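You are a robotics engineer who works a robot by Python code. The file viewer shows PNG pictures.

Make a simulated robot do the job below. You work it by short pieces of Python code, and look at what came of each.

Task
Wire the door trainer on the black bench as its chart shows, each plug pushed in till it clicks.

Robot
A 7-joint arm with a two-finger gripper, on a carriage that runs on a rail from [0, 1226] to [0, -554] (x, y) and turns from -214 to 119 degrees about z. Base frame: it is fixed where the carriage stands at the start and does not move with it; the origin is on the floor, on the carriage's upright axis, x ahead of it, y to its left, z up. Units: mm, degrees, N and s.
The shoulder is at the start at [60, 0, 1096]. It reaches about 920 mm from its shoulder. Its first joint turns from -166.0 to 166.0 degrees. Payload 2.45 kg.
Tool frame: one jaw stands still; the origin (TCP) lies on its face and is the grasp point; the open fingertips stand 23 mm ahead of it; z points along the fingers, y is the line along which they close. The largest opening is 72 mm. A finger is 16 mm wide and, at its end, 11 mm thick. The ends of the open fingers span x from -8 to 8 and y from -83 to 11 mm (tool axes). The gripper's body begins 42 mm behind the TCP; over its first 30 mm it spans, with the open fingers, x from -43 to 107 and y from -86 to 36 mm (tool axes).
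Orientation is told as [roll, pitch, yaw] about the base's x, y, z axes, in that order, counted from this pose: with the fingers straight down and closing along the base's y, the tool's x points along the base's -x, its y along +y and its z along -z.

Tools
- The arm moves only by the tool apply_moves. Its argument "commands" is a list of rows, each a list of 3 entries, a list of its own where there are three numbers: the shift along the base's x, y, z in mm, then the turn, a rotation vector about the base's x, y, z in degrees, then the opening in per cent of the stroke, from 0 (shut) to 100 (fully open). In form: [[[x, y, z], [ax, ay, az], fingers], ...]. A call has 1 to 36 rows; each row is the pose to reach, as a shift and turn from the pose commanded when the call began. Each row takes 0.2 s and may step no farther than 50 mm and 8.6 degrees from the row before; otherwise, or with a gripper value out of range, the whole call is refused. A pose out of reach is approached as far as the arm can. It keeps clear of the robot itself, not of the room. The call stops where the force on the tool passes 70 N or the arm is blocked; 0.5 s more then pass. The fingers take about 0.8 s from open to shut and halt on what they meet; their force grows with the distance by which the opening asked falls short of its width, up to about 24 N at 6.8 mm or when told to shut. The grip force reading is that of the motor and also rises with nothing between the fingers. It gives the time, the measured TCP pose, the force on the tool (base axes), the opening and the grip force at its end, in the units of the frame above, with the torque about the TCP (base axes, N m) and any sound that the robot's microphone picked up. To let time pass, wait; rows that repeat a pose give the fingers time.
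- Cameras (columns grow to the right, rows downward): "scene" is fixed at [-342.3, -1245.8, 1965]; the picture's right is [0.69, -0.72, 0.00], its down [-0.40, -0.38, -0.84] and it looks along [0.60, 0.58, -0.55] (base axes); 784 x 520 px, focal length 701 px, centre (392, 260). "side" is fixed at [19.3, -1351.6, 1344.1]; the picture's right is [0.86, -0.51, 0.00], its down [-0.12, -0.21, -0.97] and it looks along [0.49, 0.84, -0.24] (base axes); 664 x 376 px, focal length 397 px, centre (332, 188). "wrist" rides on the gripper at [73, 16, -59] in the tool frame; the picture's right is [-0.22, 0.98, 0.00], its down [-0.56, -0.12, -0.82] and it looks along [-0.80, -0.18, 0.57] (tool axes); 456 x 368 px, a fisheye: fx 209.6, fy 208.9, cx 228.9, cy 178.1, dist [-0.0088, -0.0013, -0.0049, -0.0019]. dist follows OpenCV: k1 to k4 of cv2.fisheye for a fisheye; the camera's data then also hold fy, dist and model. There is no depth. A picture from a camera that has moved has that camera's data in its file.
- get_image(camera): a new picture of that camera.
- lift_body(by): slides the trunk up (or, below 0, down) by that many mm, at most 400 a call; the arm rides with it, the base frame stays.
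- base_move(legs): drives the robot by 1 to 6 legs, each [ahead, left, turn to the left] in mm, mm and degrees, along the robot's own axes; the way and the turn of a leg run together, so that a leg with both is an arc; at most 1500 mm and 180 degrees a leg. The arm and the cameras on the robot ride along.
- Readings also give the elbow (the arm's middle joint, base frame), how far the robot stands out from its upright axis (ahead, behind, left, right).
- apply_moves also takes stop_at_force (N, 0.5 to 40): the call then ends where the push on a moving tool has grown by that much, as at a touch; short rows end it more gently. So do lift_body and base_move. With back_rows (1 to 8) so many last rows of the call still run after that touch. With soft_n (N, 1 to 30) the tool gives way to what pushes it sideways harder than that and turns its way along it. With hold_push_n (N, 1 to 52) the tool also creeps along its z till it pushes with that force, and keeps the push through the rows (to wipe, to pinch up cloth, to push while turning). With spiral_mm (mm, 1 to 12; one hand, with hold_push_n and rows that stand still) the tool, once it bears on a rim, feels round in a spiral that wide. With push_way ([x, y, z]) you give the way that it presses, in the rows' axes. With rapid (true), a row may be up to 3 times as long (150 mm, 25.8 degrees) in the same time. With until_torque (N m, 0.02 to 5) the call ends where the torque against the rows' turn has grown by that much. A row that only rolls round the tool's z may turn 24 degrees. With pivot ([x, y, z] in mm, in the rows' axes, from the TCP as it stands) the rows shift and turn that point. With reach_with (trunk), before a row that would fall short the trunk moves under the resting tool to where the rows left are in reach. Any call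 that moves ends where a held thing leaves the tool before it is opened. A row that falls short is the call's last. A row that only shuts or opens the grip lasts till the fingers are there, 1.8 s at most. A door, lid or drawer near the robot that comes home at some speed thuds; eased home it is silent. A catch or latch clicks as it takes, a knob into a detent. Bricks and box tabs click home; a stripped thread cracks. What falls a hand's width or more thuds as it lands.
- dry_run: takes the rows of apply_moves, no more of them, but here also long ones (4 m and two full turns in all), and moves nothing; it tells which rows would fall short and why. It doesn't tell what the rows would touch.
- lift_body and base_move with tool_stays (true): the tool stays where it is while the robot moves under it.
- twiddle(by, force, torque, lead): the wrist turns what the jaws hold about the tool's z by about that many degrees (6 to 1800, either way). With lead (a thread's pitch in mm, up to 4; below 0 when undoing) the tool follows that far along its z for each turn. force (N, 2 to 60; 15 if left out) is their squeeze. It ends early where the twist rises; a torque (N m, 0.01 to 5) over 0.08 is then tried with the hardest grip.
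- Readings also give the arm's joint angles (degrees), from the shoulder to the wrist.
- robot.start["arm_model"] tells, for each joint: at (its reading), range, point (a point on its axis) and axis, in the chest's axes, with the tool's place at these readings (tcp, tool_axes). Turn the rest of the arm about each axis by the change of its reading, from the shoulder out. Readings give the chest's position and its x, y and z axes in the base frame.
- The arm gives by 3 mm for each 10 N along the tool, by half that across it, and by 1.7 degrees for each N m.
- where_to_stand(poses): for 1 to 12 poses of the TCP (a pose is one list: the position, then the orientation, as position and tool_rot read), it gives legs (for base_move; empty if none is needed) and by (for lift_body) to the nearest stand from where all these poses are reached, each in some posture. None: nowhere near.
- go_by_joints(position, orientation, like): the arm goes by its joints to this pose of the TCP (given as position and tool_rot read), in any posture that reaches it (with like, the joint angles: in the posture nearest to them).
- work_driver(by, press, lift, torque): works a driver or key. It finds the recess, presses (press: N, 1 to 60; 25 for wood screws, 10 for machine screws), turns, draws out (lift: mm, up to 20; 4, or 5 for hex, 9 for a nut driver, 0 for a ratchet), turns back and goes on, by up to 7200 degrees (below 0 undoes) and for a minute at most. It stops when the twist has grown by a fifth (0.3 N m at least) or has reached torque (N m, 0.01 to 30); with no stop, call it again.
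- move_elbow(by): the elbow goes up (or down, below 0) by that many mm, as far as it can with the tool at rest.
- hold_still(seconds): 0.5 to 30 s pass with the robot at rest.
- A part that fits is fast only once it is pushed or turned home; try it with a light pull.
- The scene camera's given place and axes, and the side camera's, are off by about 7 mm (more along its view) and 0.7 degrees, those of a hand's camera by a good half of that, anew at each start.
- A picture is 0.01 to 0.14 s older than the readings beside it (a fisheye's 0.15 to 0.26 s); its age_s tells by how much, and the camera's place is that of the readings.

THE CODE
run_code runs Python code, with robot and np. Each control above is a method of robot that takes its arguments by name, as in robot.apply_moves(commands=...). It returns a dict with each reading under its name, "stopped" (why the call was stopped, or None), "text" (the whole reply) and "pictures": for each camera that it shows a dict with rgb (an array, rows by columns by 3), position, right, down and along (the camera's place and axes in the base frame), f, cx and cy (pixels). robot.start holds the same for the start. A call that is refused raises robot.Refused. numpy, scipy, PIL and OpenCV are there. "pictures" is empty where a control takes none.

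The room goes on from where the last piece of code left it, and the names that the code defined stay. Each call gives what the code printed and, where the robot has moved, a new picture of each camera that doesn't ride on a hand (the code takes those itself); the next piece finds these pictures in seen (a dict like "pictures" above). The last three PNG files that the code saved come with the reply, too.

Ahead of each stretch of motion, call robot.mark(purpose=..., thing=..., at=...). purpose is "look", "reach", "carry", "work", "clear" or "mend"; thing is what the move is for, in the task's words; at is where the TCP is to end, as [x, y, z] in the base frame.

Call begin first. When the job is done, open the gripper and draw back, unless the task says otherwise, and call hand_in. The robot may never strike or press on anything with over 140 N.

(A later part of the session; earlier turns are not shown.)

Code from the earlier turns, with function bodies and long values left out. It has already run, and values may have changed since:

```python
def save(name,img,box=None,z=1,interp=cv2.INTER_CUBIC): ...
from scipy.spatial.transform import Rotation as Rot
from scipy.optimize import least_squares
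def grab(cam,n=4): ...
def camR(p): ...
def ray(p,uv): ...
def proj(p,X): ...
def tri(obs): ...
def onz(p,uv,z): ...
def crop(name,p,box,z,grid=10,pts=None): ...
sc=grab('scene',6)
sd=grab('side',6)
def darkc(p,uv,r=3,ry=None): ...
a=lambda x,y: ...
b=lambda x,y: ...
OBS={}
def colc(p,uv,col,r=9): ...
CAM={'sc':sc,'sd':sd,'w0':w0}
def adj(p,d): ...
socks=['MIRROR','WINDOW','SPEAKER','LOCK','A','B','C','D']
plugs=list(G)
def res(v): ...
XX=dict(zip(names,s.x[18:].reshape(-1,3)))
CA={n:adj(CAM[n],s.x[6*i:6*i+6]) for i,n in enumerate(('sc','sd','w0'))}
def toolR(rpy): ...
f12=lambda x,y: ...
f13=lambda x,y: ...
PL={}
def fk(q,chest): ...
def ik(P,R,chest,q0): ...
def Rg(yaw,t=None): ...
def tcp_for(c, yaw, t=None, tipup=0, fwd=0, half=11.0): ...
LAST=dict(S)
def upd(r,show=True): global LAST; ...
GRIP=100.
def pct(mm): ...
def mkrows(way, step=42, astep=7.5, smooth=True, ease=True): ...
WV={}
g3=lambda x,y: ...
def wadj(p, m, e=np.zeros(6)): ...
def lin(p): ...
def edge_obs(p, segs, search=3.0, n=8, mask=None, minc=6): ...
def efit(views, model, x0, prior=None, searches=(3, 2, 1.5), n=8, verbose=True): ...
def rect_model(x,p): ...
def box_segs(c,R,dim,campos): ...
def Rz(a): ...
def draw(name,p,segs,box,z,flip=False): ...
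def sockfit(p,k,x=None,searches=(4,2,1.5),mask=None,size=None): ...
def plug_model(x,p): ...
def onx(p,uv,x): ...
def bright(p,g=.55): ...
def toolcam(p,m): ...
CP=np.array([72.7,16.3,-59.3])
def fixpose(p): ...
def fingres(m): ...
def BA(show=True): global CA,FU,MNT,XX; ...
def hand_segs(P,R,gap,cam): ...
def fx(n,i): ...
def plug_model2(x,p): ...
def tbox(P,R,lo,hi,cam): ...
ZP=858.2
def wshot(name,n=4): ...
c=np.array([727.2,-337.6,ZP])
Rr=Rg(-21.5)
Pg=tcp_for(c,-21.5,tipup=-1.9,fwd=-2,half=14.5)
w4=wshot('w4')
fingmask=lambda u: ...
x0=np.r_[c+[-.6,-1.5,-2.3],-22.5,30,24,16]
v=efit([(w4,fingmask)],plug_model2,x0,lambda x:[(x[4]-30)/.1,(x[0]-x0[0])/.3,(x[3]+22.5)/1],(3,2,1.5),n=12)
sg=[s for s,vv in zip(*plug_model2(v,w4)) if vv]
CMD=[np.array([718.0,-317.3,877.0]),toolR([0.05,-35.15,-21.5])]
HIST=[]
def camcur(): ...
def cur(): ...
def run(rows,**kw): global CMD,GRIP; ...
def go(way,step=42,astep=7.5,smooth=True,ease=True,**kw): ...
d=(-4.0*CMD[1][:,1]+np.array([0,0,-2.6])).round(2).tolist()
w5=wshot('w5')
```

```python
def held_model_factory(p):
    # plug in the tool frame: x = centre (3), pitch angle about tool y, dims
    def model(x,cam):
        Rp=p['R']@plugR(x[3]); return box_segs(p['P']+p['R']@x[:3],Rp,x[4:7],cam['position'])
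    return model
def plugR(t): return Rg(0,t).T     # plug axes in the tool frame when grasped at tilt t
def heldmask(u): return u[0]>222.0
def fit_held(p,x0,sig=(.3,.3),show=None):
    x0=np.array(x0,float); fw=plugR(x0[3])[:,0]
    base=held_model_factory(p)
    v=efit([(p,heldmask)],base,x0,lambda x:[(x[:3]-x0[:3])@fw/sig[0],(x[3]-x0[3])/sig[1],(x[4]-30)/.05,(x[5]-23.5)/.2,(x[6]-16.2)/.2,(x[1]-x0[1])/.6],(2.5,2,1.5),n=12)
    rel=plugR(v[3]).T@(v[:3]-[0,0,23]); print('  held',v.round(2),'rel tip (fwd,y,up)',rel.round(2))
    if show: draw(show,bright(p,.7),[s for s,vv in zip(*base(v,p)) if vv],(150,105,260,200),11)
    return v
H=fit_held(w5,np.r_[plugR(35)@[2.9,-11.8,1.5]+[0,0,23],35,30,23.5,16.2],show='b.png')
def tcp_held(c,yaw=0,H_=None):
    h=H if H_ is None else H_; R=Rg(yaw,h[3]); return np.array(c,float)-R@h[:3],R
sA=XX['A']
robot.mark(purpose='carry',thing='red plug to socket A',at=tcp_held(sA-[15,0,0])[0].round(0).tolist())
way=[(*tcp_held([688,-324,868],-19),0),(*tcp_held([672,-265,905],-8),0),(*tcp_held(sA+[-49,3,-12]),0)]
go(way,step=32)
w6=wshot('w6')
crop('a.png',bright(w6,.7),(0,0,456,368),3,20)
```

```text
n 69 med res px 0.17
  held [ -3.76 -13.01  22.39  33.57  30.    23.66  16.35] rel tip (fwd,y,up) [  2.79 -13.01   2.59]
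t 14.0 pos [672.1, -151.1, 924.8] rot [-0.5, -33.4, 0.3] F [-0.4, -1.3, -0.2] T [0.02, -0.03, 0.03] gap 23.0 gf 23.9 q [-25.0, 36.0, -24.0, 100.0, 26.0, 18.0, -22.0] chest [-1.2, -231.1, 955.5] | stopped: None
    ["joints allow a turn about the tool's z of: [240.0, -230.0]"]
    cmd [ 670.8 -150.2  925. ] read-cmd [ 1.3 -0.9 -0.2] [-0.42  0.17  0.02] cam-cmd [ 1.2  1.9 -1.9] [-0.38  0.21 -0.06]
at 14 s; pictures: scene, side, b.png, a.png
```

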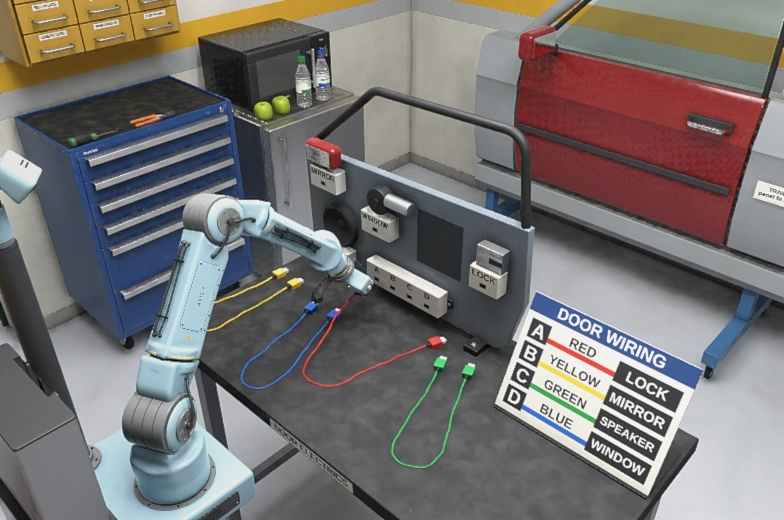

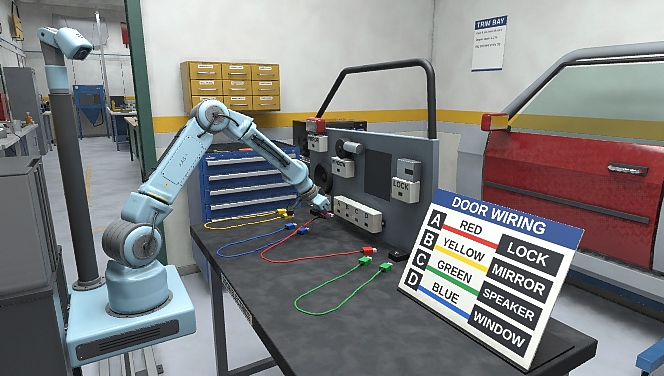

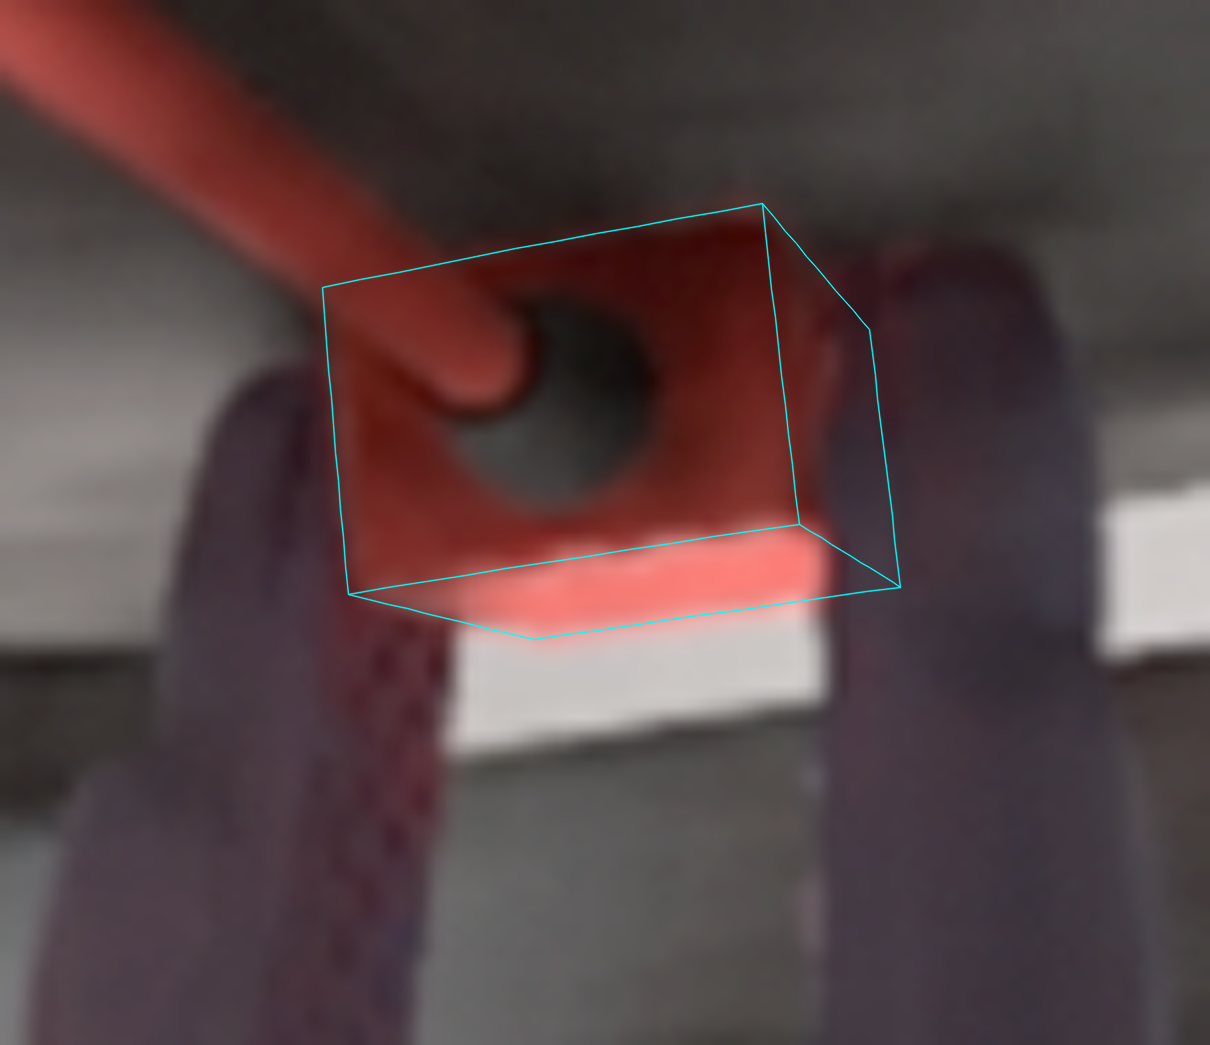

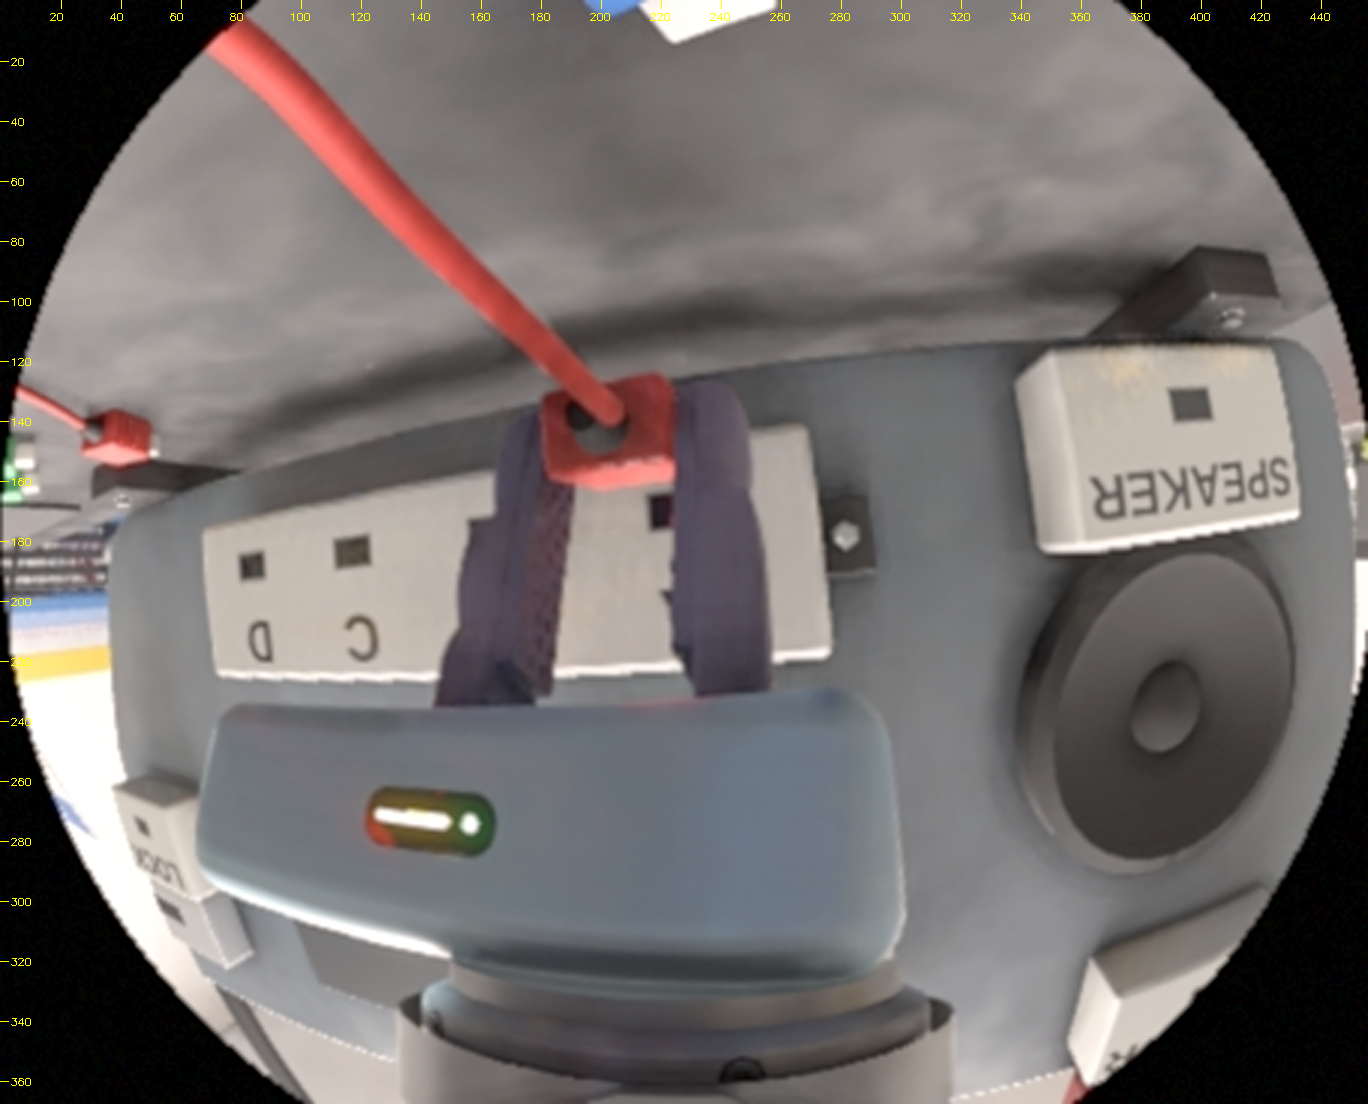

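```python
import inspect
CAM['w6']=WV['w6']; CA['w6']=w6
def fmask(u): return (222<u[0]<262 and u[1]>124) or (150<u[0]<193 and u[1]>134) or (178<u[0]<226 and 120<u[1]<163.5)
def addsock(n,k,uv,mask=fmask,size=None,searches=(2.5,2,1.5)):
    v=sockfit(CA[n],k,onx(CA[n],uv,XX[k][0]),searches=searches,mask=mask,size=size); print(n,k,v.round(2),(v[:3]-XX[k]).round(2))
    OBS[k]=[o for o in OBS[k] if o[0]!=n]+[(n,proj(CA[n],v[:3]))]; return v
for k,u in (('C',(352,551)),('D',(252,566)),('SPEAKER',(1191,404))): addsock('w6',k,g3(*u),size=None if k!='D' else (17,10))
addsock('w6','A',np.array([226.3,169.5]),size=(17,10))
OBS['LOCK'].append(('w6',darkc(w6,g3(142,826),4,4)))
OBS['boltR'].append(('w6',g3(122,500)))
def BA(show=True,sv=(1.,.12)):
    global XX,CA,MNT,FU,EV
    wn=[n for n in CAM if n.startswith('w')]
    names=list(OBS); X0=np.array([XX[k] if k in XX else tri([(CAM[n],uv) for n,uv in OBS[k]])[0] for k in names]); nc=18+6*len(wn)
    def cams(v):
        cs={'sc':adj(sc,v[:6]),'sd':adj(sd,v[6:12])}
        for i,n in enumerate(wn): cs[n]=wadj(CAM[n],v[12:18],v[18+6*i:24+6*i])
        return cs
    byc={n:([i for i,k in enumerate(names) for m,uv in OBS[k] if m==n],np.array([uv for k in names for m,uv in OBS[k] if m==n]),np.array([(.8 if k in plugs else .5 if k in('boltR','stripBR','lockTL') else .25) for k in names for m,uv in OBS[k] if m==n])) for n in CAM}
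    def res(v):
        cs=cams(v); XA=v[nc:-4].reshape(-1,3); X=dict(zip(names,XA)); r=[]
        for i,(sp,sr) in enumerate([(9,.7),(9,.7),(7,.45)]+[sv]*len(wn)): r+=list(v[6*i:6*i+3]/sp)+list(v[6*i+3:6*i+6]/sr)
        for n,(ii,uu,ss) in byc.items():
            if len(ii): r+=list(((np.atleast_2d(proj(cs[n],XA[ii]))-uu)/ss[:,None]).ravel())
        z=np.array([X[k][2] for k in plugs]); r+=list((z-z.mean())/.3)
        z=np.array([X[k][2] for k in 'ABCD']); r+=list((z-z.mean())/.05)
        y=np.diff([X[k][1] for k in 'ABCD']); r+=list((y-y.mean())/.05)
        P=np.array([X[k] for k in socks]); A=np.c_[np.ones(8),P[:,1]]; r+=list((P[:,0]-A@np.linalg.lstsq(A,P[:,0],rcond=None)[0])/.15)
        r+=list(fingres(v[12:18])(v[-4:]))
        return np.array(r)
    x0=np.r_[np.zeros(nc),X0.ravel(),7,0,23,-30]; x0[12:18]=MNT
    s=least_squares(res,x0,loss='soft_l1',f_scale=2)
    cov=np.linalg.inv(s.jac.T@s.jac); sg=np.sqrt(np.diag(cov))
    print(round(s.cost,1)); print(s.x[:nc].reshape(-1,6).round(2)); print('mount sd',sg[12:18].round(2),'finger',s.x[-4:].round(2))
    XX=dict(zip(names,s.x[nc:-4].reshape(-1,3))); CA=cams(s.x); MNT=s.x[12:18]; FU=s.x[-4:]; EV={n:s.x[18+6*i:24+6*i] for i,n in enumerate(wn)}
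    for n in wn:   # corrected tool pose of each view
        Re=Rot.from_rotvec(np.radians(EV[n][3:])).as_matrix(); CA[n]['R']=Re@CAM[n]['R']; CA[n]['P']=CA[n]['position']-CA[n]['R']@(CP+MNT[:3])
    for i,k in enumerate(names):
        if show is True or k in show: print(k,XX[k].round(1),sg[nc+3*i:nc+3*i+3].round(1),' '.join(f"{n}{(proj(CA[n],XX[k])-uv).round(1)}" for n,uv in OBS[k]))
BA(socks+['boltR'])
w6=CA['w6']; print('true pose',w6['P'].round(1),'cmd',CMD[0].round(1))
H=fit_held(w6,np.r_[plugR(35)@[2.9,-12.3,2]+[0,0,23],35,30,23.5,16.2],sig=(.3,.02),show='b.png')
crop('a.png',bright(w6,.8),(165,110,255,190),14,10)
```

```text
n 33 med res px 0.05
w6 C [ 735.7  -276.27  919.18   17.36   10.34] [-0.    6.32 -1.28]
  n 35 med res px 0.08
w6 D [ 735.75 -333.66  919.12   17.     10.03] [-0.    7.14 -1.34]
  n 33 med res px 0.02
w6 SPEAKER [735.05   3.45 904.53  17.6   10.48] [-0.    6.26 -1.08]
  n 16 med res px 0.08
w6 A [ 735.34 -160.53  919.34   17.     10.01] [-0.    5.64 -1.12]
32.6
[[-9.38 -1.75  1.    0.37 -0.48 -0.56]
 [-0.51  1.77 -3.14  0.22 -0.25  0.35]
 [13.04  3.86 -9.02  0.01 -0.22 -0.48]
 [-0.2   0.22  0.57  0.03 -0.04  0.07]
 [ 0.16  0.18  0.16 -0.04 -0.04  0.06]
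 [ 1.32  0.38 -0.6   0.03  0.03  0.05]
 [-0.66  1.08 -0.6   0.02  0.02  0.03]
 [-0.33 -3.38  0.48 -0.05 -0.01 -0.18]]
mount sd [0.91 0.49 1.21 0.1  0.13 0.13] finger [  7.35   1.03  22.61 -32.11]
MIRROR [ 733.7   29.5 1136.7] [1.9 1.6 1.2] sc[-0.1  0. ] sd[-0.   0.2] w0[-0.   0.2] w1[-0.   0.1]
WINDOW [ 734.3 -160.8 1071.1] [1.6 1.3 1. ] sc[-0.1  0. ] sd[-0.1 -0. ] w0[0.1 0.1] w1[ 0.1 -0. ] w2[-0.2  0. ]
SPEAKER [733.7   0.2 905. ] [1.8 1.8 1.1] sd[ 0.1 -0.2] w0[ 0.2 -0.1] w1[ 0.  -0.1] w2[ 0. -0.] w6[-0.1 -0. ]
LOCK [ 735.4 -502.  1060.2] [1.4 1.3 1. ] sc[-0. -0.] sd[0.2 0. ] w0[0. 0.] w1[0.1 0.1] w6[ 0.  -0.1]
A [ 734.3 -164.   920. ] [1.6 1.3 1. ] sc[ 0.3 -0.2] sd[ 0.1 -0.1] w0[-0.1 -0.1] w1[-0.1 -0.1] w2[-0. -0.] w6[ 0. -0.]
B [ 734.5 -222.2  920. ] [1.5 1.3 1. ] sc[0.  0.2] sd[ 0.1 -0. ] w0[-0.   0.1] w1[-0.  -0.1] w2[-0.  -0.1] w3[0.1 0. ]
C [ 734.7 -280.5  920. ] [1.4 1.2 1. ] sc[ 0.  -0.2] sd[-0.2 -0. ] w0[-0.1 -0. ] w1[ 0.  -0.1] w2[ 0.1 -0.1] w3[-0. -0.] w6[-0.  0.]
D [ 734.9 -338.7  920. ] [1.4 1.2 1. ] sc[ 0.1 -0. ] sd[-0.1  0. ] w1[-0.  0.] w6[-0.1  0. ]
boltR [ 746.9 -482.3  871.2] [1.6 1.5 1.1] sc[-0.   0.5] sd[-0.   0.3] w0[-0.3  0.5] w1[0.4 0.8] w2[ 0.2 -0.4] w3[0.  0.1] w6[-0.1  0.1]
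true pose [ 671.6 -152.   923.7] cmd [ 670.8 -150.2  925. ]
  n 55 med res px 0.18
  held [ -3.76 -13.18  22.36  34.99  30.01  23.53  16.57] rel tip (fwd,y,up) [  2.72 -13.18   2.68]
at 14 s; pictures: b.png, a.png
```

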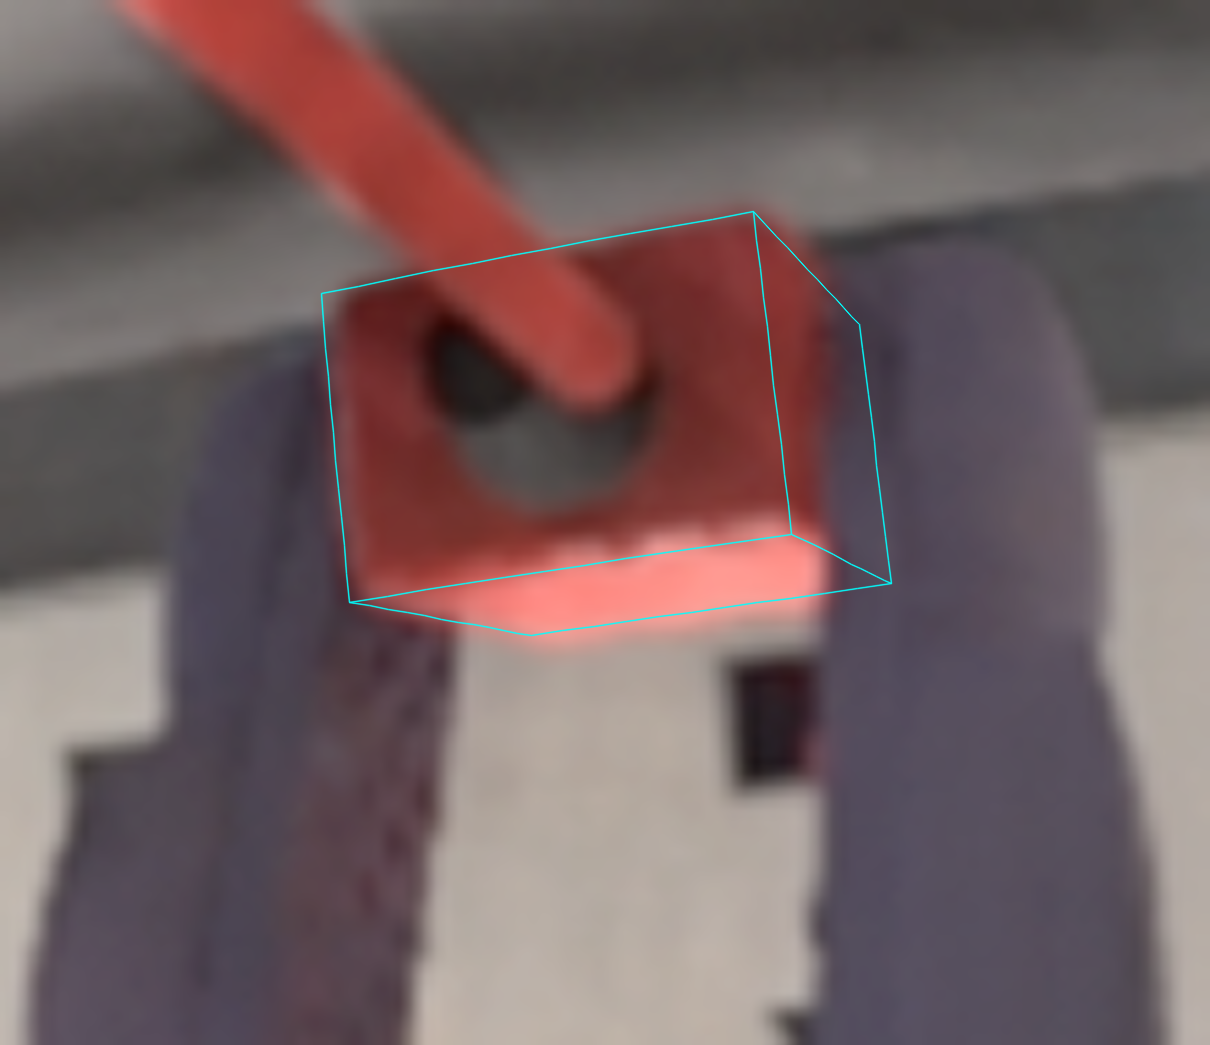

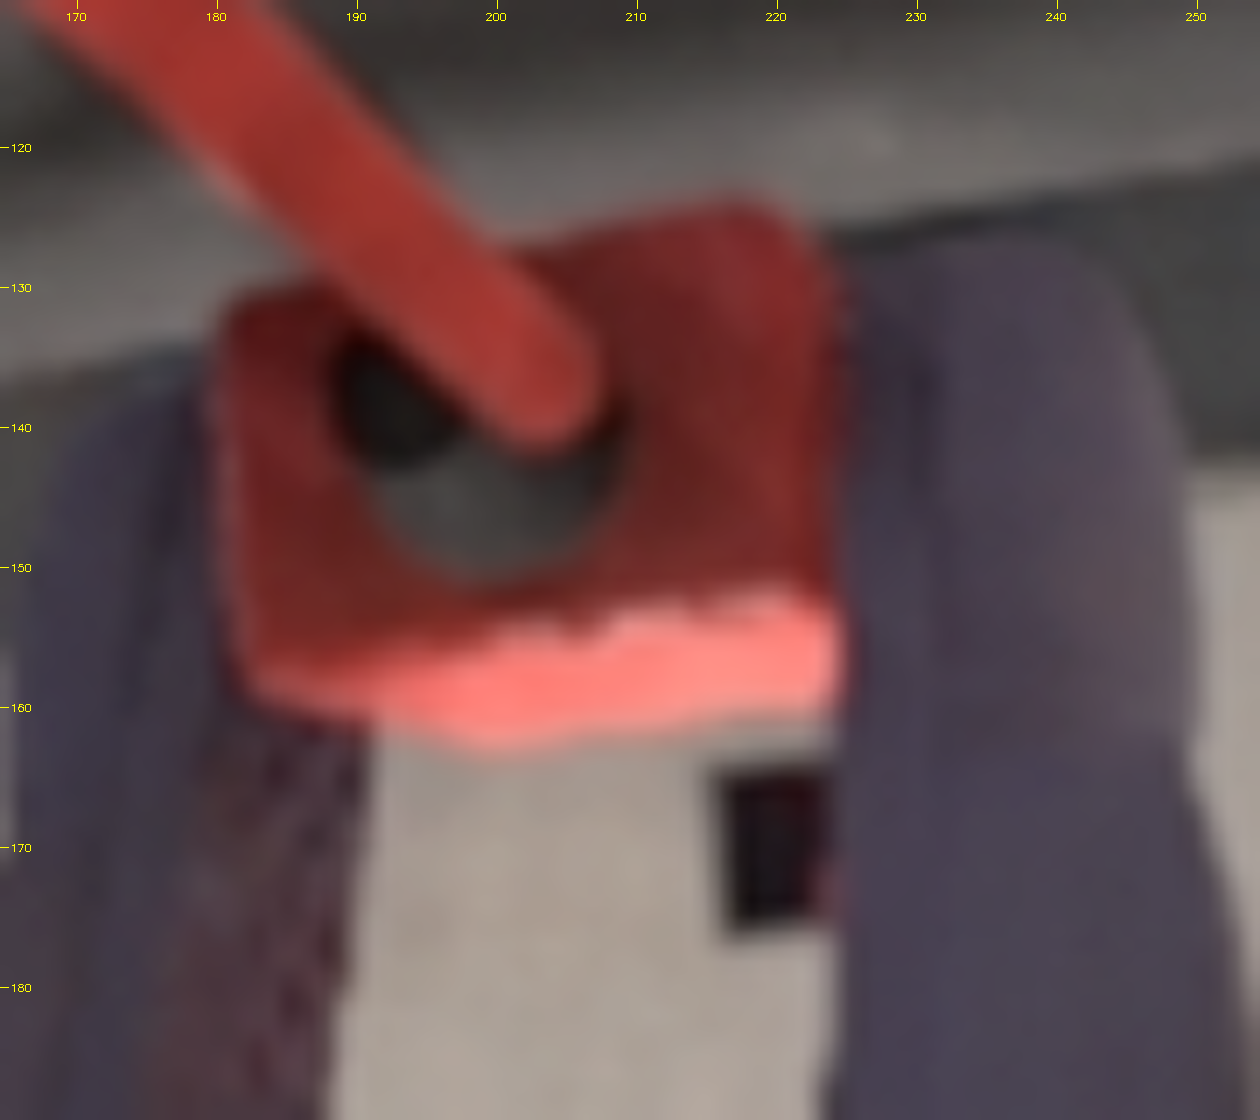

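```python
CMD=[w6['P'].copy(),w6['R'].copy()]
H[1]=-12.3; H[3]=35
PYAW=0.2
sA=XX['A']
P1,R1=tcp_held(sA+[-33,0,0],PYAW); P2,_=tcp_held(sA+[-14,0,0],PYAW)
robot.mark(purpose='work',thing='red plug into socket A',at=P2.round(0).tolist())
go([(P1+[-4,0,0],R1,0),(P1,R1,0)],step=10)
r=go([(P2,R1,0)],step=3,ease=False,stop_at_force=6)
print('plug centre - socket',(CMD[0]+CMD[1]@H[:3]-sA).round(1))
w7=wshot('w7')
crop('a.png',bright(w7,.8),(120,80,330,240),6,10)
crop('b.png',grab('side',3),(300,180,370,240),14,10)
```

```text
t 14.9 pos [685.2, -149.0, 936.2] rot [0.5, -35.0, 0.1] F [0.2, -0.8, -0.1] T [-0.02, -0.01, 0.0] gap 23.0 gf 23.6 q [-24.0, 36.0, -22.0, 97.0, 26.0, 18.0, -23.0] chest [-1.2, -231.3, 955.6] | stopped: None
    ["joints allow a turn about the tool's z of: [240.0, -220.0]"]
    cmd [ 685.3 -151.7  936.1] read-cmd [-0.1  2.7  0.1] [0.41 0.   0.19] cam-cmd [-0.2  3.3 -1.1] [0.57 0.08 0.31]
t 16.7 pos [696.2, -150.6, 936.7] rot [0.4, -35.0, 0.1] F [-0.6, 0.2, -0.6] T [0.0, 0.02, 0.03] gap 23.0 gf 24.1 q [-24.0, 37.0, -23.0, 95.0, 25.0, 20.0, -22.0] chest [-1.2, -231.2, 955.5] | stopped: stopped in row 6: the force on the tool changed by as much as was asked; the commanded pose now lies on the row's line, as far along as the tool got
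    ["joints allow a turn about the tool's z of: [240.0, -220.0]", "stopped in row 6: the force on the tool changed by as much as was asked; the commanded pose now lies on the row's line, as far along as the tool got"]
    cmd [ 704.3 -151.7  936.1] read-cmd [-8.1  1.1  0.6] [0.33 0.   0.13] cam-cmd [-7.2  2.4  0.2] [0.34 0.04 0.18]
plug centre - socket [-21.6   1.9   0.3]
at 17 s; pictures: scene, side, a.png, b.png
```

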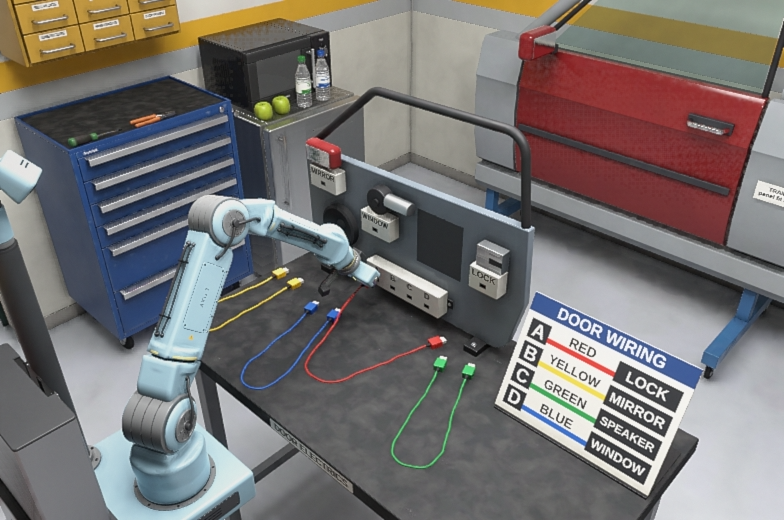

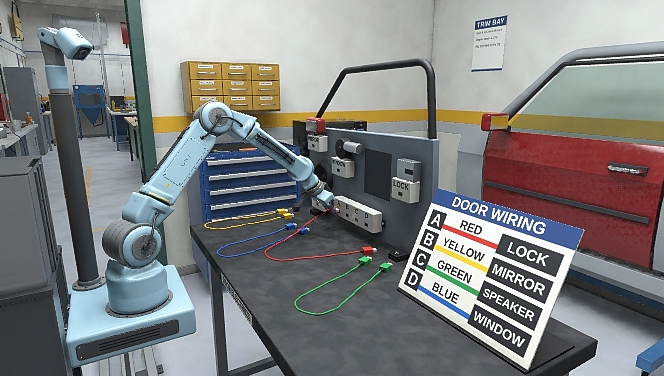

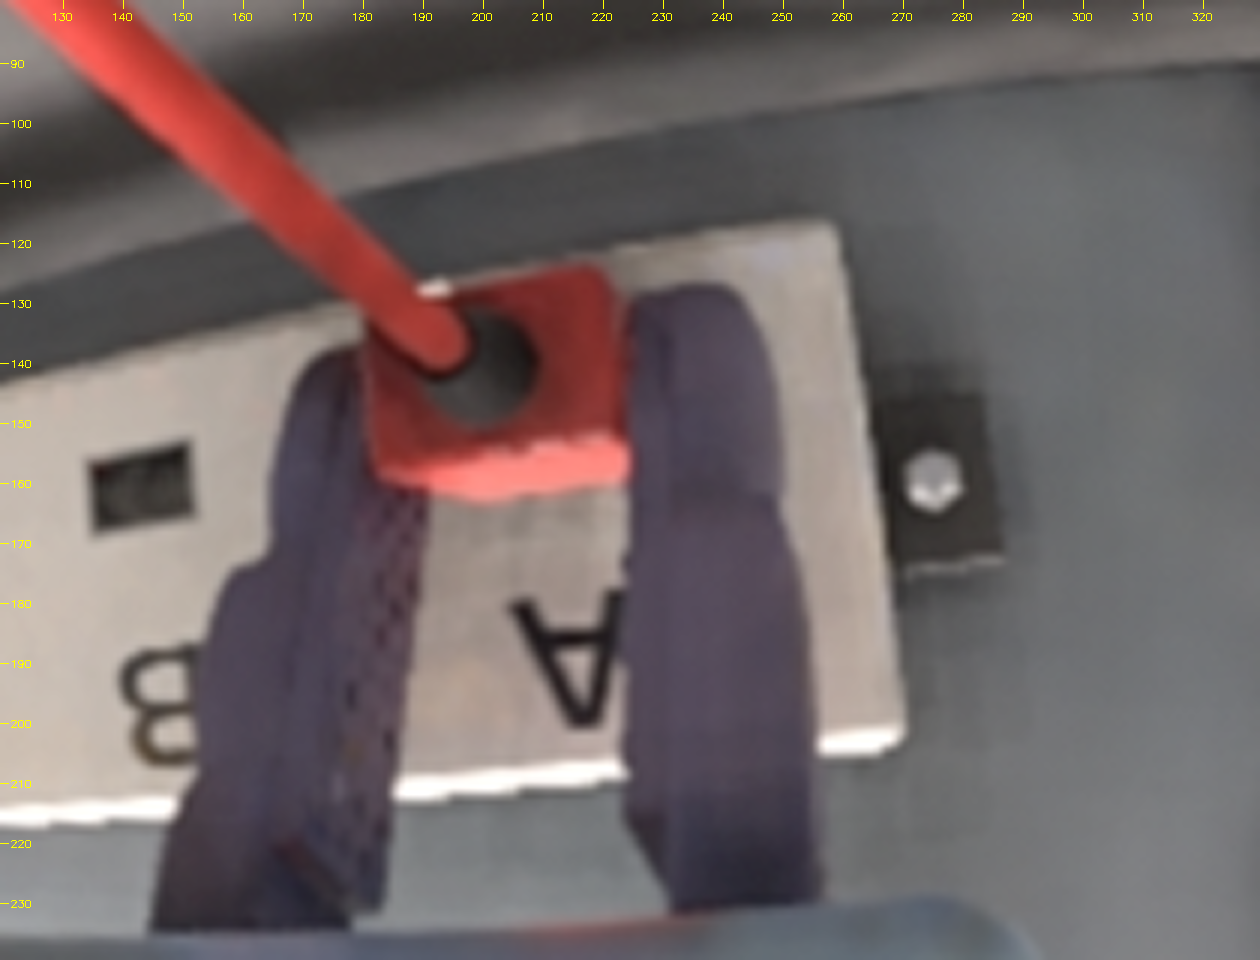

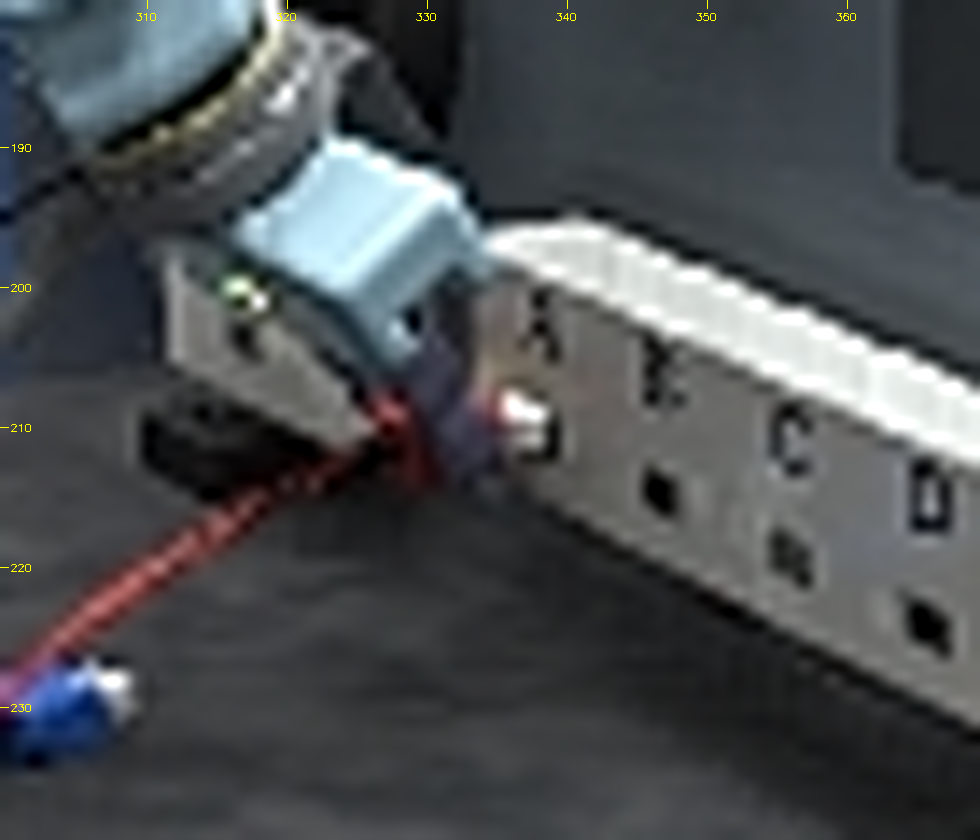

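```python
def locate(p,ks,mask=fmask,sig=(1.5,.15),searches=(5,2.5,1.5),extra=None):
    # refine the camera pose on socket holes; returns corrected view
    p=dict(p); lin(p); e=np.zeros(6); SZ=(17.4,10.35)
    def rs(k): return rect_model(np.r_[XX[k],SZ],None)[0]
    for sr in searches:
        q=adj(p,e); data=[]
        for k in ks:
            sg=rs(k); 
            for i,t,u,nr,g in edge_obs(q,sg,sr,8,mask,minc=12): data.append((sg[i][0]+t*(sg[i][1]-sg[i][0]),u,nr,k))
        X=np.array([d[0] for d in data]);U=np.array([d[1] for d in data]);N=np.array([d[2] for d in data])
        f=lambda e:np.r_[((proj(adj(p,e),X)-U)*N).sum(1)/.5,e[:3]/sig[0],e[3:]/sig[1]]
        e=least_squares(f,e,loss='cauchy',f_scale=1.5).x
    r=f(e)[:-6]*.5; kk=np.array([d[3] for d in data])
    print('  locate',e.round(2),{k:(int((kk==k).sum()),float(np.abs(r[kk==k]).mean().round(2))) for k in ks if (kk==k).any()})
    q=adj(p,e); q['R']=Rot.from_rotvec(np.radians(e[3:])).as_matrix()@p['R']; q['P']=q['position']-q['R']@(CP+MNT[:3]); return q
w7t=locate(w7,['B','C','D','SPEAKER'])
H7=fit_held(w7t,H,sig=(.3,.02))
print('true',w7t['P'].round(1),'plug-socket',(w7t['P']+w7t['R']@H[:3]-sA).round(2),(w7t['P']+w7t['R']@H7[:3]-sA).round(2))
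# nose size from the green plug's side view
def pn_model(x,p):
    R=Rz(x[3]); s,v=box_segs(x[:3],R,x[4:7],p['position']); s2,v2=box_segs(x[:3]+R@[x[4]/2+x[7]/2,0,x[10]],R,x[7:10],p['position'])
    v2=[vv and (R.T@((a+b)/2-x[:3]))[0]>x[4]/2+1 for vv,(a,b) in zip(v2,s2)]
    return s+s2,v+v2
for k in ('g1',):
    v=efit([(CA['w2'],None),(CA['w3'],None)],pn_model,np.r_[PL[k+'f'][:4]+[-.5,1.5,0,1.5],30,24,16,11,16,9,0],lambda x:[(x[4]-30)/1,(x[5]-24)/.5,(x[6]-16)/.5,(x[8]-16.5)/.5],(2,1.5,1.5)); print(v.round(2))
draw('a.png',bright(CA['w3'],.7),[s for s,vv in zip(*pn_model(v,CA['w3'])) if vv],(30,100,95,150),18);
```

```text
locate [-0.99  1.48  0.98  0.1  -0.01  0.06] {'B': (24, 0.07), 'C': (32, 0.09), 'D': (32, 0.13), 'SPEAKER': (32, 0.07)}
  n 61 med res px 0.25
  held [ -3.68 -12.25  22.22  34.99  30.01  25.24  16.42] rel tip (fwd,y,up) [  2.57 -12.25   2.75]
true [ 696.2 -147.7  937.3] plug-socket [-22.09   4.21   1.08] [-22.24   4.26   1.16]
  n 230 med res px 0.16
[ 645.57 -462.41  857.95   20.71   29.29   24.59   15.65   12.63   17.85    7.6     0.3 ]
at 17 s; pictures: a.png
```

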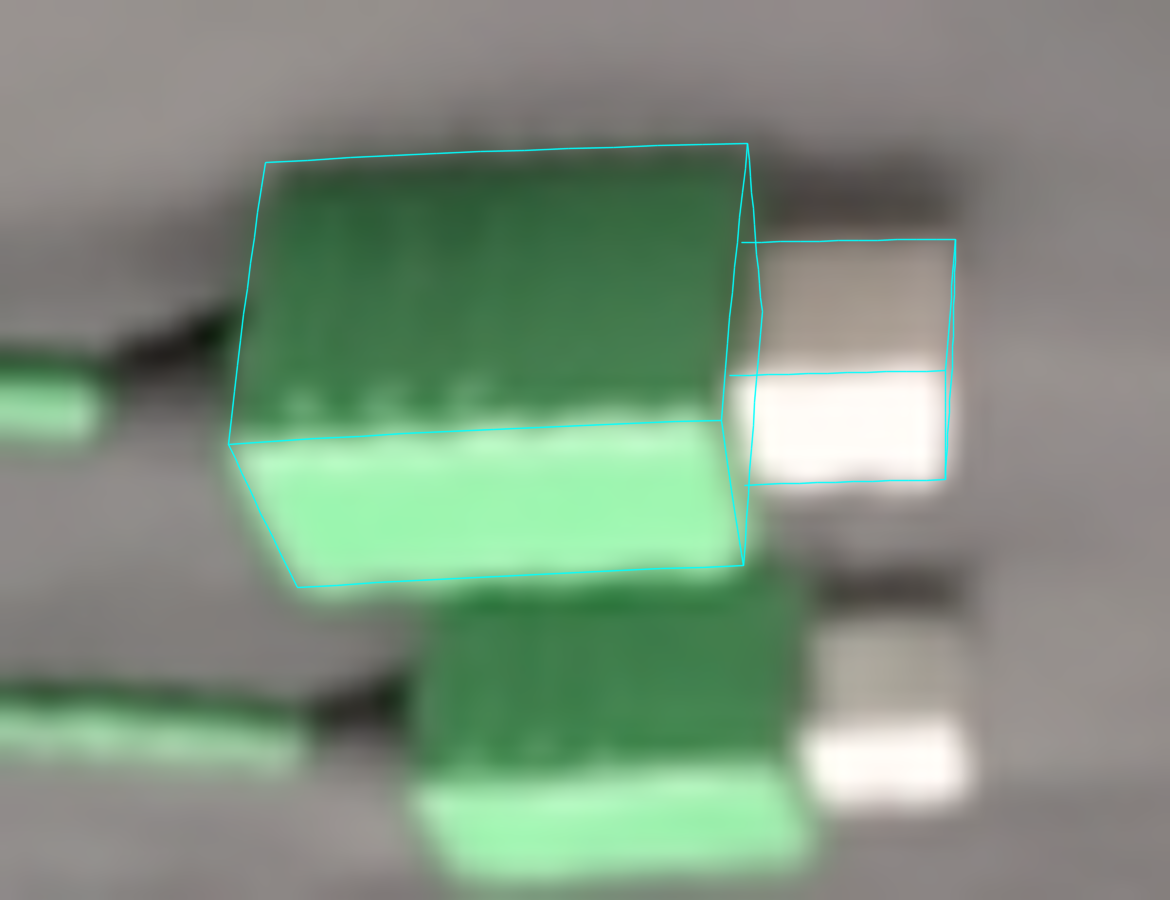

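```python
CAM['w7']=WV['w7']; CA['w7']=w7t
for k in ('B','C','D','SPEAKER'): addsock('w7',k,proj(w7t,XX[k]),size=(17.4,10.35) if k=='D' else None)
LAGV={'w2':np.array([160,120,-200.]),'w3':np.array([136,10,-101.]),'w6':np.array([15,100,3.])}
def BA(show=True,sv=(.8,.1)):
    global XX,CA,MNT,FU,EV
    wn=[n for n in CAM if n.startswith('w')]
    names=list(OBS); X0=np.array([XX[k] if k in XX else tri([(CAM[n],uv) for n,uv in OBS[k]])[0] for k in names]); nc=18+6*len(wn)
    def cams(v):
        cs={'sc':adj(sc,v[:6]),'sd':adj(sd,v[6:12])}
        for i,n in enumerate(wn): cs[n]=wadj(CAM[n],v[12:18],v[18+6*i:24+6*i])
        return cs
    byc={n:([i for i,k in enumerate(names) for m,uv in OBS[k] if m==n],np.array([uv for k in names for m,uv in OBS[k] if m==n]),np.array([(.8 if k in plugs else .5 if k in('boltR','stripBR','lockTL') else .25) for k in names for m,uv in OBS[k] if m==n])) for n in CAM}
    def res(v):
        cs=cams(v); XA=v[nc:-4].reshape(-1,3); X=dict(zip(names,XA)); r=[]
        for i,(sp,sr) in enumerate([(9,.7),(9,.7),(7,.45)]): r+=list(v[6*i:6*i+3]/sp)+list(v[6*i+3:6*i+6]/sr)
        for i,n in enumerate(wn):
            e=v[18+6*i:24+6*i]
            if n in LAGV:
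                d=LAGV[n]/np.linalg.norm(LAGV[n]); al=e[:3]@d; r+=list((e[:3]-al*d)/1.2)+[(al+3)/4]+list(e[3:]/.4)
            else: r+=list(e[:3]/sv[0])+list(e[3:]/sv[1])
        for n,(ii,uu,ss) in byc.items():
            if len(ii): r+=list(((np.atleast_2d(proj(cs[n],XA[ii]))-uu)/ss[:,None]).ravel())
        z=np.array([X[k][2] for k in plugs]); r+=list((z-z.mean())/.3)
        z=np.array([X[k][2] for k in 'ABCD']); r+=list((z-z.mean())/.05)
        y=np.diff([X[k][1] for k in 'ABCD']); r+=list((y-y.mean())/.05)
        P=np.array([X[k] for k in socks]); A=np.c_[np.ones(8),P[:,1]]; r+=list((P[:,0]-A@np.linalg.lstsq(A,P[:,0],rcond=None)[0])/.15)
        r+=list(fingres(v[12:18])(v[-4:]))
        return np.array(r)
    x0=np.r_[np.zeros(nc),X0.ravel(),7,0,23,-30]; x0[12:18]=MNT
    s=least_squares(res,x0,loss='soft_l1',f_scale=2)
    cov=np.linalg.inv(s.jac.T@s.jac); sg=np.sqrt(np.diag(cov))
    print(round(s.cost,1)); print(s.x[:nc].reshape(-1,6).round(2)); print('mount sd',sg[12:18].round(2),'finger',s.x[-4:].round(2))
    XX=dict(zip(names,s.x[nc:-4].reshape(-1,3))); CA=cams(s.x); MNT=s.x[12:18]; FU=s.x[-4:]; EV={n:s.x[18+6*i:24+6*i] for i,n in enumerate(wn)}
    for n in wn:
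        Re=Rot.from_rotvec(np.radians(EV[n][3:])).as_matrix(); CA[n]['R']=Re@CAM[n]['R']; CA[n]['P']=CA[n]['position']-CA[n]['R']@(CP+MNT[:3])
    for i,k in enumerate(names):
        if show is True or k in show: print(k,XX[k].round(1),sg[nc+3*i:nc+3*i+3].round(1),' '.join(f"{n}{(proj(CA[n],XX[k])-uv).round(1)}" for n,uv in OBS[k]))
BA()
w7t=CA['w7']; sA=XX['A']
def fit_held(p,fwd=0,up=2,sigf=5,y=-11.5,sigy=.3,tilt=35,show=None):
    x0=np.r_[plugR(tilt)@[fwd,y,up]+[0,0,23],tilt,30,24,16]; fw=plugR(tilt)[:,0]
    base=held_model_factory(p)
    v=efit([(p,heldmask)],base,x0,lambda x:[(x[:3]-x0[:3])@fw/sigf,(x[3]-tilt)/.01,(x[4]-30)/.02,(x[5]-24)/.1,(x[6]-16)/.1,(x[1]-y)/sigy],(3,2,1.5),n=12)
    rel=plugR(v[3]).T@(v[:3]-[0,0,23]); print('  held',v.round(2),'rel tip (fwd,y,up)',rel.round(2))
    if show: draw(show,bright(p,.7),[s for s,vv in zip(*base(v,p)) if vv],(150,105,260,200),11)
    return v
H7=fit_held(w7t,fwd=-1,up=3,show='a.png')
print('true',w7t['P'].round(1),'plug-socket',(w7t['P']+w7t['R']@H7[:3]-sA).round(2))
```

```text
n 16 med res px 0.05
w7 B [ 734.53 -212.82  919.97   36.01   10.36] [ 0.    9.4  -0.01]
  n 33 med res px 0.04
w7 C [ 734.73 -280.48  919.98   17.04   10.25] [ 0.   -0.01  0.  ]
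  n 35 med res px 0.09
w7 D [ 734.94 -338.82  919.99   17.39   10.34] [ 0.   -0.12  0.01]
  n 33 med res px 0.04
w7 SPEAKER [733.75   0.15 904.94  17.46  10.45] [ 0.   -0.02 -0.01]
99.1
[[-11.65   1.62  -0.94   0.53  -0.36  -0.88]
 [ -6.13   6.47  -4.04   0.28  -0.14  -0.03]
 [ 12.7    3.61  -9.24  -0.23  -0.15  -0.39]
 [ -0.12  -0.01   0.5    0.03  -0.06  -0.01]
 [  0.22   0.08  -0.2   -0.06   0.01   0.01]
 [  2.24   1.24  -1.76  -0.03   0.09  -0.18]
 [ -0.71   1.18  -1.05  -0.11   0.39  -0.02]
 [  0.88  -1.11  -0.48  -0.26   0.01  -0.8 ]
 [ -0.52  -0.77   0.4    0.04  -0.01   0.12]]
mount sd [0.86 0.49 1.21 0.1  0.12 0.11] finger [  7.32   0.97  22.63 -32.12]
MIRROR [ 737.1   29.7 1136.1] [1.9 1.5 1.1] sc[-0.1 -0. ] sd[0.  0.1] w0[-0.   0.1] w1[-0.1 -0. ]
WINDOW [ 735.9 -161.3 1070.3] [1.6 1.2 1. ] sc[-0.1  0.1] sd[-0.1 -0. ] w0[0.1 0. ] w1[ 0.1 -0.1] w2[-0.1  0. ]
SPEAKER [736.9   0.8 904.2] [1.9 1.6 1. ] sd[ 0.2 -0.2] w0[0.2 0. ] w1[-0.1 -0. ] w2[-0.1  0.1] w6[-0.1  0. ] w7[ 0.2 -0.1]
LOCK [ 733.8 -503.  1059.4] [1.6 1.2 1. ] sc[-0.1 -0. ] sd[ 0.1 -0. ] w0[-0.1  0. ] w1[0.1 0.1] w6[-0.  -0.1]
A [ 735.9 -163.6  919. ] [1.6 1.2 0.9] sc[ 0.3 -0.3] sd[ 0.  -0.1] w0[-0.1 -0.1] w1[-0.  -0.1] w2[ 0.2 -0.1] w6[ 0.2 -0.1]
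B [ 735.7 -222.1  919. ] [1.5 1.1 0.9] sc[0.1 0.2] sd[ 0.1 -0. ] w0[-0.   0.1] w1[ 0.  -0.1] w2[ 0.1 -0.1] w3[-0. -0.] w7[-7.1  1.1]
C [ 735.1 -280.7  919. ] [1.5 1.1 0.9] sc[ 0.  -0.2] sd[-0.2  0. ] w0[-0.1 -0. ] w1[ 0.  -0.1] w2[ 0.  -0.1] w3[ 0. -0.] w6[-0.1  0.1] w7[ 0.9 -0.4]
D [ 734.8 -339.2  919. ] [1.5 1.1 0.9] sc[0.2 0. ] sd[-0.1  0.1] w1[-0.1  0. ] w6[-0.2  0.1] w7[ 0.1 -0.1]
y1 [634.9 122.5 858.4] [2.9 3.1 1.3] sc[-0.3  0.2] sd[0.  0.4] w0[ 0.2 -0.2] w1[-0.3  0.8]
y2 [629.2  52.4 858.4] [2.8 2.9 1.3] sc[-0.  -0.2] sd[0.3 0.3] w0[ 0.3 -0.5] w1[-0.3  0.1]
b1 [585.2 -67.3 858.4] [2.5 2.5 1.3] sc[0.1 0. ] sd[-0.1  0.3] w0[ 0.1 -0.1] w1[0.1 0.3]
b2 [ 602.3 -137.3  858.4] [2.  1.7 1.3] sc[-0.1  0.4] sd[0.3 0.4] w0[-0.1 -0.5] w1[-0.2 -0.2] w2[0.2 0.3]
r1 [ 724.8 -334.1  858.4] [2.3 1.6 1.3] sc[-0.8  0.4] sd[0.3 0.2] w1[-0.1  0.2] w2[0.1 0.5]
r2 [ 698.3 -399.9  858.3] [2.2 1.6 1.3] sc[-0.7  0.3] sd[-0.   0.1] w1[-0.1 -0.1] w2[0.  0.9]
g1 [ 645.4 -460.7  858.4] [2.  1.5 1.3] sc[-0.   0.4] sd[0.3 0.2] w0[ 0.6 -0.1] w1[0.3 0. ] w2[-0.1  0.1]
g2 [ 671.2 -525.5  858.3] [2.1 1.8 1.3] sc[-0.4  0.4] sd[ 0.1 -0.2] w0[-0.1 -0.5] w2[0.1 0.7]
boltR [ 745.9 -482.   869.9] [1.8 1.4 1.2] sc[-0.1  0.4] sd[-0.1  0.3] w0[-0.3  0.5] w1[0.5 0.7] w2[-0.  -0.3] w3[-0.2  0.2] w6[0.5 0.1]
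lockTL [ 734.9 -462.1 1098.4] [3.5 3.1 2.4] sc[ 0. -0.] sd[-0.  0.]
stripBR [ 735.6 -376.3  900.9] [1.7 1.3 1.1] sc[-0.  -0.4] sd[-0.2  0. ] w3[-0.  -0.2] w2[-0.2  0.2]
  n 63 med res px 0.24
  held [ -0.65 -11.    18.84  35.    30.    24.05  15.84] rel tip (fwd,y,up) [ -1.85 -11.     3.78]
true [ 696.7 -149.9  936.8] plug-socket [-27.77   2.95   2.64]
at 17 s; pictures: a.png
```

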